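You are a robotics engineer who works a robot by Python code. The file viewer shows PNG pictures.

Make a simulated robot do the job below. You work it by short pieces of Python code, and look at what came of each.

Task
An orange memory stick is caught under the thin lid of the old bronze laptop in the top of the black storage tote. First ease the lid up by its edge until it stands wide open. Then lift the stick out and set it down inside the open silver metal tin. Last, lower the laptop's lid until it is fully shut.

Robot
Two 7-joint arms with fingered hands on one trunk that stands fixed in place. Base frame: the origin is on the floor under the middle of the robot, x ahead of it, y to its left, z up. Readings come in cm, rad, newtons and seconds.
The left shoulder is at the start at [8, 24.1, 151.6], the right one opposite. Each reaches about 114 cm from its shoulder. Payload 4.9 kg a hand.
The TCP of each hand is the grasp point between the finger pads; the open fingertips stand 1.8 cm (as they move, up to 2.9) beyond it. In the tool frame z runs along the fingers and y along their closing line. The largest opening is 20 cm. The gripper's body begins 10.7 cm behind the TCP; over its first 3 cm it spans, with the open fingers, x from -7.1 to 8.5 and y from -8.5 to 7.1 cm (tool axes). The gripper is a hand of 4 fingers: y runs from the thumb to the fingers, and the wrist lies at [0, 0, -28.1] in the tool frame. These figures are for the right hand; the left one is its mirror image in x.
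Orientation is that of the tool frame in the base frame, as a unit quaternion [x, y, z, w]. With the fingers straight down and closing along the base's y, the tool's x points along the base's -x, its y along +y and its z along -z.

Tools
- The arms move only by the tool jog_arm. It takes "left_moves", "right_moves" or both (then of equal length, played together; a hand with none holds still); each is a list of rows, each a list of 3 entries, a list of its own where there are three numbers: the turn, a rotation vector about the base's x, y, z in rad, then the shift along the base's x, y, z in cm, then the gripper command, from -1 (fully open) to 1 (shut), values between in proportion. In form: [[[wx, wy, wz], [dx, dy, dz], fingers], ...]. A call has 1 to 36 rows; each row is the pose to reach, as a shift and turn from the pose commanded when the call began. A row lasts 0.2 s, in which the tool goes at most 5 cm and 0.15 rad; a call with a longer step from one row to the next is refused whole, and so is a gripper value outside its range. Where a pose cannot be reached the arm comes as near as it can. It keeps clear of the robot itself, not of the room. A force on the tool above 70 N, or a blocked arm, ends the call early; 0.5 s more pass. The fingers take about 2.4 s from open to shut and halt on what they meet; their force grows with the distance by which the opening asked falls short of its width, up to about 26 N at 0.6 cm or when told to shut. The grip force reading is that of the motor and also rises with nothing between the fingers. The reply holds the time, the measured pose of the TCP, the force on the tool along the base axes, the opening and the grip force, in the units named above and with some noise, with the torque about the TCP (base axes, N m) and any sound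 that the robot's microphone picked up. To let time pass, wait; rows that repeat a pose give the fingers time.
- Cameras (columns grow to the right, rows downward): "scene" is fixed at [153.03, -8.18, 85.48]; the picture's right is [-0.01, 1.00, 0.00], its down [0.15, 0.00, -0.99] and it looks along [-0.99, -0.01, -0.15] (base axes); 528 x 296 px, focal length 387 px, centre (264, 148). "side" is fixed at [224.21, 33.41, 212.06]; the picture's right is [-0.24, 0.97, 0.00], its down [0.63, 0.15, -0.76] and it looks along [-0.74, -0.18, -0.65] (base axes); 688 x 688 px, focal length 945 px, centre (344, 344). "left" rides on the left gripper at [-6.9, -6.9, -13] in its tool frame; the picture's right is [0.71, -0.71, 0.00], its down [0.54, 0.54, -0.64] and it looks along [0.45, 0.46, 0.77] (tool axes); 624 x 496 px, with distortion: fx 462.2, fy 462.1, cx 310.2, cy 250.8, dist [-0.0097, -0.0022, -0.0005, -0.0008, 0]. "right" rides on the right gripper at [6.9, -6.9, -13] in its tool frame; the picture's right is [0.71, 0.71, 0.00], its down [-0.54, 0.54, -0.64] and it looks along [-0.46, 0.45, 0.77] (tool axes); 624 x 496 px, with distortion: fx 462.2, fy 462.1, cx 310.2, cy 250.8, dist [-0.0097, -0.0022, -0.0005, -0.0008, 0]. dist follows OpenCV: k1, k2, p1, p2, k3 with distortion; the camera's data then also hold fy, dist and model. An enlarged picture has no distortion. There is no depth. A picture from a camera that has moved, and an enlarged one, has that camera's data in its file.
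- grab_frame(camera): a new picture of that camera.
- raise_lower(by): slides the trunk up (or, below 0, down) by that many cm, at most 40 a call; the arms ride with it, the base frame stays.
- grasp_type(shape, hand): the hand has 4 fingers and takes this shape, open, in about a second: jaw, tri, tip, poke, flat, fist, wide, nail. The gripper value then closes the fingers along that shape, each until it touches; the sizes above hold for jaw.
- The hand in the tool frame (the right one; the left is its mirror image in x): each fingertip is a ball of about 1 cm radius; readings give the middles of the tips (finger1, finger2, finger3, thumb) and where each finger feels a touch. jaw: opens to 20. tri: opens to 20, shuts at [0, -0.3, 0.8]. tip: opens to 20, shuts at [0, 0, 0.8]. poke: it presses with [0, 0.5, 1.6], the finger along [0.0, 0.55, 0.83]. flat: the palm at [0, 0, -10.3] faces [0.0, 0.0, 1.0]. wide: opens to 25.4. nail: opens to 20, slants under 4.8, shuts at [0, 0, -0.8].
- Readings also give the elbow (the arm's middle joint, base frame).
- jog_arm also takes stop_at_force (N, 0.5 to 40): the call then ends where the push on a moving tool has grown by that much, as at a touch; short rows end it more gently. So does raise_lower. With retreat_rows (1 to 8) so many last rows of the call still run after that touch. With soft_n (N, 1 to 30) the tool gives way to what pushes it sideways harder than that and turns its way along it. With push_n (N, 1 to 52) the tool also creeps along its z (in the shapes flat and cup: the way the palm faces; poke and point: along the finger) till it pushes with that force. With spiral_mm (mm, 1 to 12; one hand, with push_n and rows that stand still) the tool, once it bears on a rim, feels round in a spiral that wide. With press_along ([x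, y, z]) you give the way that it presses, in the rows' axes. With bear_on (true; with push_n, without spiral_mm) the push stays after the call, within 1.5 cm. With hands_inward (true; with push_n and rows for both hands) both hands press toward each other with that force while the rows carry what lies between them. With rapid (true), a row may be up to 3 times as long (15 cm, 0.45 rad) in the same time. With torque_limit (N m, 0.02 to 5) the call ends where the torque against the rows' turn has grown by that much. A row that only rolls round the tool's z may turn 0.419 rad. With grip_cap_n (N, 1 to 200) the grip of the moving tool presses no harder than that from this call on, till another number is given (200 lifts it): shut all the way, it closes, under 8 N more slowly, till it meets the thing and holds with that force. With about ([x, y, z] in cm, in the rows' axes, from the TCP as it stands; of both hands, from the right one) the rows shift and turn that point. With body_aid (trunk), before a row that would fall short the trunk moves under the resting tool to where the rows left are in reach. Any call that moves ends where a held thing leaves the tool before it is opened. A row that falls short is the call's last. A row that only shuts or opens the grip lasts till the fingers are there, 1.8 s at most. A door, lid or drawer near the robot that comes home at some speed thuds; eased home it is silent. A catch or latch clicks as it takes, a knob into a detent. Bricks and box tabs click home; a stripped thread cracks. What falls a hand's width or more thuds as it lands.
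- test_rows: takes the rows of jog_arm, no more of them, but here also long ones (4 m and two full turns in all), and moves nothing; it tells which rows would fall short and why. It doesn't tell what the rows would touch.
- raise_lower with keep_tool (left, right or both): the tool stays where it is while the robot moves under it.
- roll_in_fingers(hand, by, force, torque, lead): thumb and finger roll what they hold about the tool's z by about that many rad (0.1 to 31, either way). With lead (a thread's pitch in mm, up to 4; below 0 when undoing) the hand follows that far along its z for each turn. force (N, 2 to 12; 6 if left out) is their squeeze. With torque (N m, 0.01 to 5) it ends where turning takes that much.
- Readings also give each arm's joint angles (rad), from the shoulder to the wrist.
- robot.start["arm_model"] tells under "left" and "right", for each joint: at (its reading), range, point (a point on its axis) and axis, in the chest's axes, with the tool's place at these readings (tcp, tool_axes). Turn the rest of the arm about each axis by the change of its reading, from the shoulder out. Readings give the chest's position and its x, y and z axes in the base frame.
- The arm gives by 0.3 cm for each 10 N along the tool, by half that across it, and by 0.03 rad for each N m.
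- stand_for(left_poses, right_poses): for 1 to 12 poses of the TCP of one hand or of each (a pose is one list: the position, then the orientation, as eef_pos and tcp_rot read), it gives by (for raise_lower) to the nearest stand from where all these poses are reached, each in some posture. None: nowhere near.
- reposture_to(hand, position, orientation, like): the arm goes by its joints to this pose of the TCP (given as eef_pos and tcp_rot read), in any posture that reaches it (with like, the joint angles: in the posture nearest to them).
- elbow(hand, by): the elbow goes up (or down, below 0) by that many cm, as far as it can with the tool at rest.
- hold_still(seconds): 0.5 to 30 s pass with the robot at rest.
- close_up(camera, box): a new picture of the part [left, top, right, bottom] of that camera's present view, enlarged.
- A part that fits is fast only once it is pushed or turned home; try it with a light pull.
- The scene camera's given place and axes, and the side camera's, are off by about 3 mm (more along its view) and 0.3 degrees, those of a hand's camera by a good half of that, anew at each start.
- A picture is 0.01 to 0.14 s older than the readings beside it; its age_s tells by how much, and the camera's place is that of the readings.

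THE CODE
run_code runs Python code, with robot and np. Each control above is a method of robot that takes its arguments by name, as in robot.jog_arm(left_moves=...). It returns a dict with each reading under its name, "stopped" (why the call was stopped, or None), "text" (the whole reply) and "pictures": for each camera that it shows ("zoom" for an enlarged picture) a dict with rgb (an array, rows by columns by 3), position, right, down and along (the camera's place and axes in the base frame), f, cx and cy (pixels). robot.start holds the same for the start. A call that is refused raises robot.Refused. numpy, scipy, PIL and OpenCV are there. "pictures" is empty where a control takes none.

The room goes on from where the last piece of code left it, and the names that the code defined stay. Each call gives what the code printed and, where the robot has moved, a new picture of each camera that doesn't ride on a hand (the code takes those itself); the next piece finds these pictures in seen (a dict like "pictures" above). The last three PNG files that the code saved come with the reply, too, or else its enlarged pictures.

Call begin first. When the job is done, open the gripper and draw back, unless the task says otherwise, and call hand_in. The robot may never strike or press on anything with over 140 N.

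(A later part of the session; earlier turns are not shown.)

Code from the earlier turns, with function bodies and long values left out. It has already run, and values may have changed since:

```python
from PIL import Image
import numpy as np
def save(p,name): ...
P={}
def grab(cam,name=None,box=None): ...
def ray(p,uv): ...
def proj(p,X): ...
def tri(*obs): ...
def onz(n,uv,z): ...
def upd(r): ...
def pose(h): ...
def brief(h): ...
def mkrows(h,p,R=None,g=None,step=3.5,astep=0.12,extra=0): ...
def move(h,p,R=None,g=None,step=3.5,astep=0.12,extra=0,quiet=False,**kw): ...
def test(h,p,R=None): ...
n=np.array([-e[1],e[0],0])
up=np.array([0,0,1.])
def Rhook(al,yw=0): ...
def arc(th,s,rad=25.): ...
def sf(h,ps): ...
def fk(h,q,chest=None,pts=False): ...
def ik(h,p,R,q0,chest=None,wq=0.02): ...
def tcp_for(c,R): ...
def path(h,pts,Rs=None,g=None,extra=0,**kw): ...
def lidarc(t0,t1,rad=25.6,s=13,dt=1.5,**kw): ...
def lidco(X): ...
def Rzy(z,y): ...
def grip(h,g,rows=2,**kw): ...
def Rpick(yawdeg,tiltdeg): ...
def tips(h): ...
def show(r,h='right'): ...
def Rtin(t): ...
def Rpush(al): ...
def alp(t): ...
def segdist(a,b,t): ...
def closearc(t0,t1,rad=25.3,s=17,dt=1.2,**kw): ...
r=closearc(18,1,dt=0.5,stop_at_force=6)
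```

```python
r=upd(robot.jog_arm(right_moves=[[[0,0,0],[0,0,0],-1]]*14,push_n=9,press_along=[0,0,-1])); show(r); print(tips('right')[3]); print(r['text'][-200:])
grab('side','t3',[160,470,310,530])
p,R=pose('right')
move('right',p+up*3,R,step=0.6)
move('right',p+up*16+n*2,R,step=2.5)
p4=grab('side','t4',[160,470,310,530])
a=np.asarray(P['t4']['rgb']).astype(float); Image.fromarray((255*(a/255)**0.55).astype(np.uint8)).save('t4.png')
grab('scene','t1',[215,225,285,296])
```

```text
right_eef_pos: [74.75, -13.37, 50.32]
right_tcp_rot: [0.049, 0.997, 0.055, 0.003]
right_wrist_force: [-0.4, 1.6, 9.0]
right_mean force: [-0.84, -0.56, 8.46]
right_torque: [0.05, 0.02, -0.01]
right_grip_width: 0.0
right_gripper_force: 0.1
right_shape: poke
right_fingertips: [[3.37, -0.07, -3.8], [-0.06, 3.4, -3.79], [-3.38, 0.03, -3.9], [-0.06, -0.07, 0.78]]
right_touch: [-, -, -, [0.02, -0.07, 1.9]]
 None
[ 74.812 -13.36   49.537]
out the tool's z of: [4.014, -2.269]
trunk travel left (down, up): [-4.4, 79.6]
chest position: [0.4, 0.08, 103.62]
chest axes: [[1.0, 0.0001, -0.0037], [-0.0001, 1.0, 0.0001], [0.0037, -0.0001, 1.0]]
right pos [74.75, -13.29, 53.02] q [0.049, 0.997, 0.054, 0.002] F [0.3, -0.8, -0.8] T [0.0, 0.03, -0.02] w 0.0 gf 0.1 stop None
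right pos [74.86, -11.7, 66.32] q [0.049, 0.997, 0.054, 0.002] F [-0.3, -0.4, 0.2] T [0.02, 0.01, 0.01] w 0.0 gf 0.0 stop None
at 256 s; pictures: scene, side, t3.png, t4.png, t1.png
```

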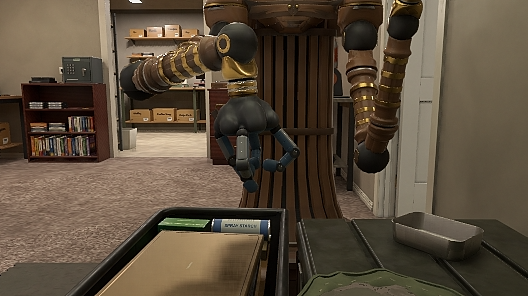

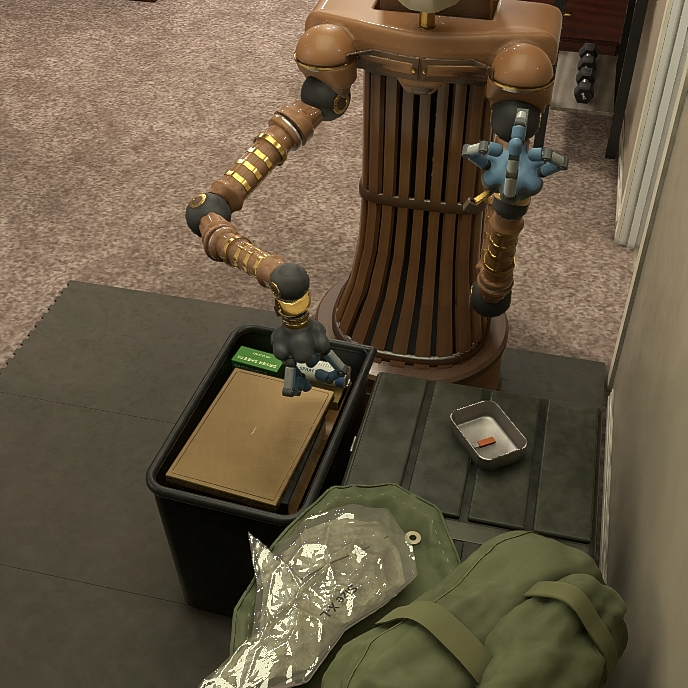

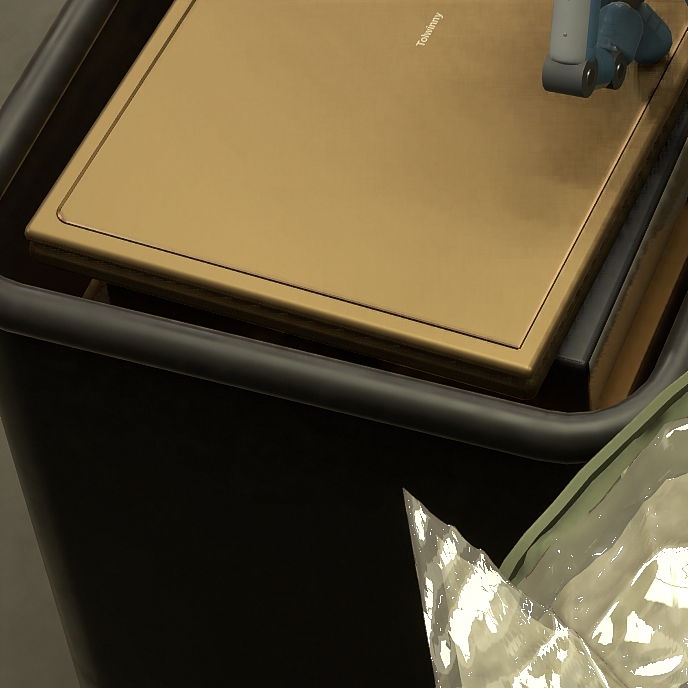

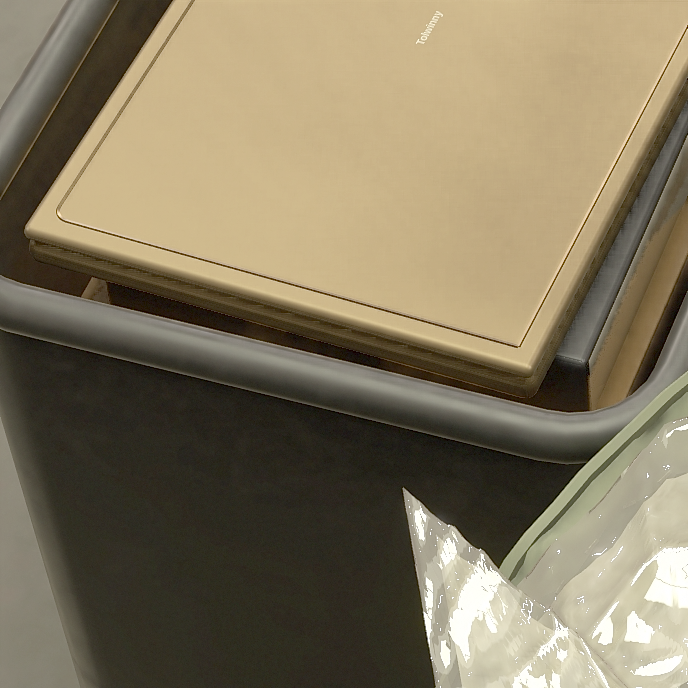

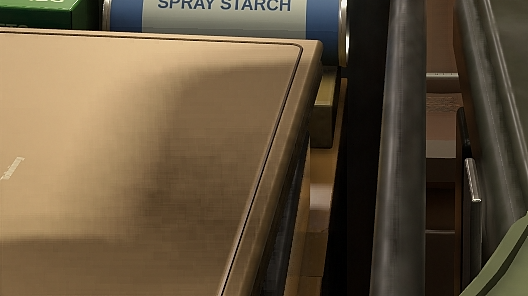

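```python
RE=Rzy([0.6,0,-0.8],[0,1,0])
move('right',[66,-28,78],RE,step=3)
r=upd(robot.raise_lower(by=25))
upd(robot.grasp_type(shape='jaw',hand='right')); upd(robot.grasp_type(shape='jaw',hand='left')); brief('right'); brief('left')
grab('scene','t1',[155,215,275,282])
grab('side','t2',[225,350,345,420])
grab('side','t3',[430,380,550,500])
```

```text
right pos [65.98, -27.77, 77.95] q [0.0, 0.949, 0.004, 0.316] F [0.9, -0.3, 0.1] T [-0.03, -0.03, -0.02] w 0.0 gf 0.0 stop None
right pos [66.07, -27.9, 102.89] q [0.001, 0.948, 0.003, 0.318] F [0.5, 0.5, 0.1] T [0.02, 0.02, 0.0] w 19.95 gf 0.0 stop None
left pos [62.33, 27.01, 149.87] q [0.222, 0.223, 0.669, 0.673] F [-0.1, 0.2, 0.1] T [-0.03, 0.03, -0.01] w 18.95 gf 0.0 stop None
at 264 s; pictures: scene, side, t1.png, t2.png, t3.png
```

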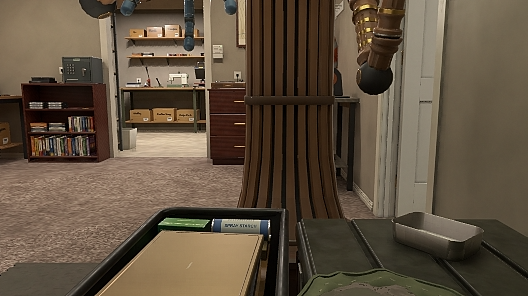

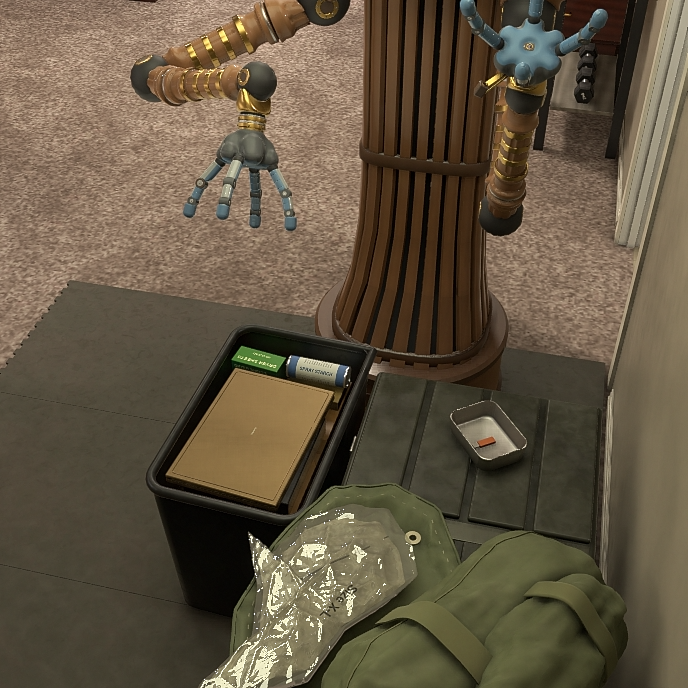

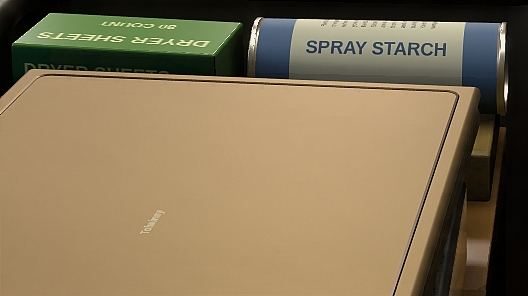

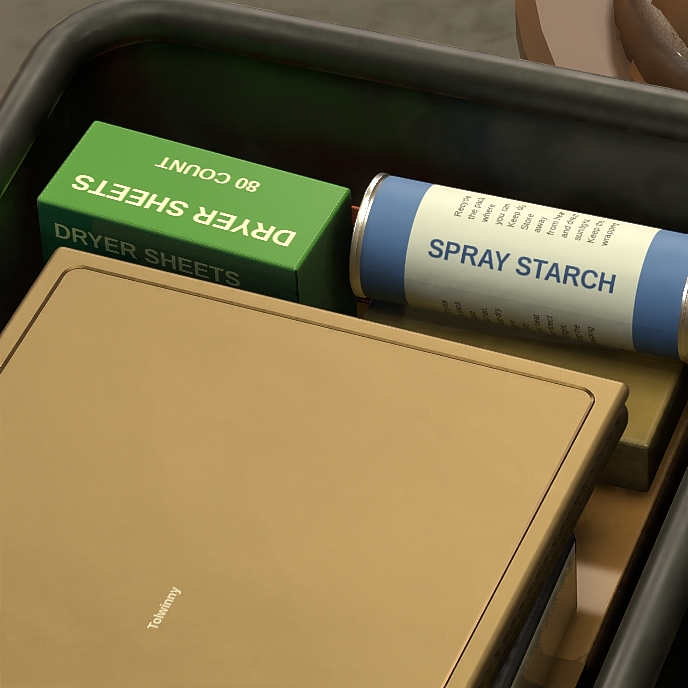

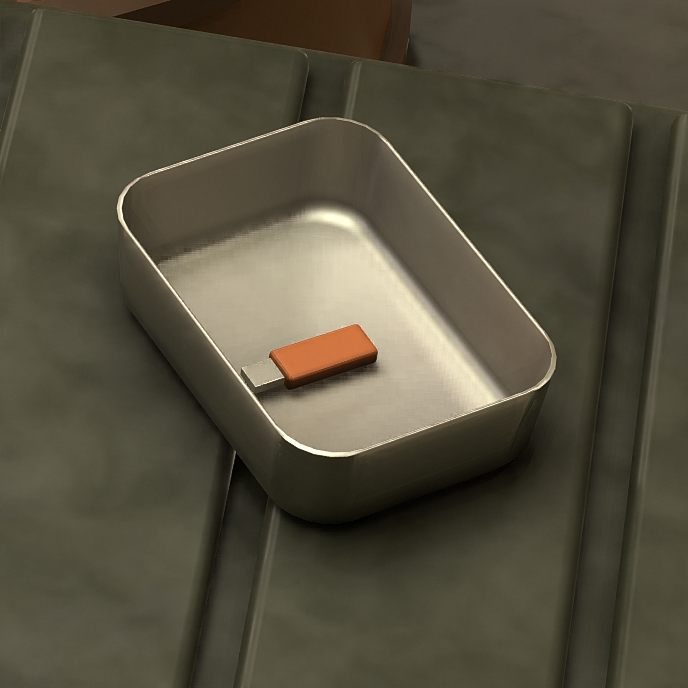

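```python
a,e1=tri(('t1',(29,70)),('t2',(58,249))); b,e2=tri(('t1',(476,88)),('t2',(626,384)))
print(a,e1,b,e2,'slope deg',np.degrees(np.arctan2(b[2]-a[2],np.linalg.norm((b-a)[:2]))))
a,e1=tri(('t1',(42,75)),('t2',(72,267))); b,e2=tri(('t1',(457,93)),('t2',(593,393)))
print(a,e1,b,e2,'slope deg',np.degrees(np.arctan2(b[2]-a[2],np.linalg.norm((b-a)[:2]))))
```

```text
[ 55.805 -36.563  48.323] [0.03, 0.03] [58.189 -9.688 48.264] [0.01, 0.01] slope deg -0.12568161494591815
[ 56.923 -35.496  48.447] [0.05, 0.05] [ 59.261 -10.834  48.407] [0.06, 0.06] slope deg -0.09260417778198313
at 264 s; pictures: none, as the robot has not moved
```

Request:
hand_in()

```text
Handed in.
```

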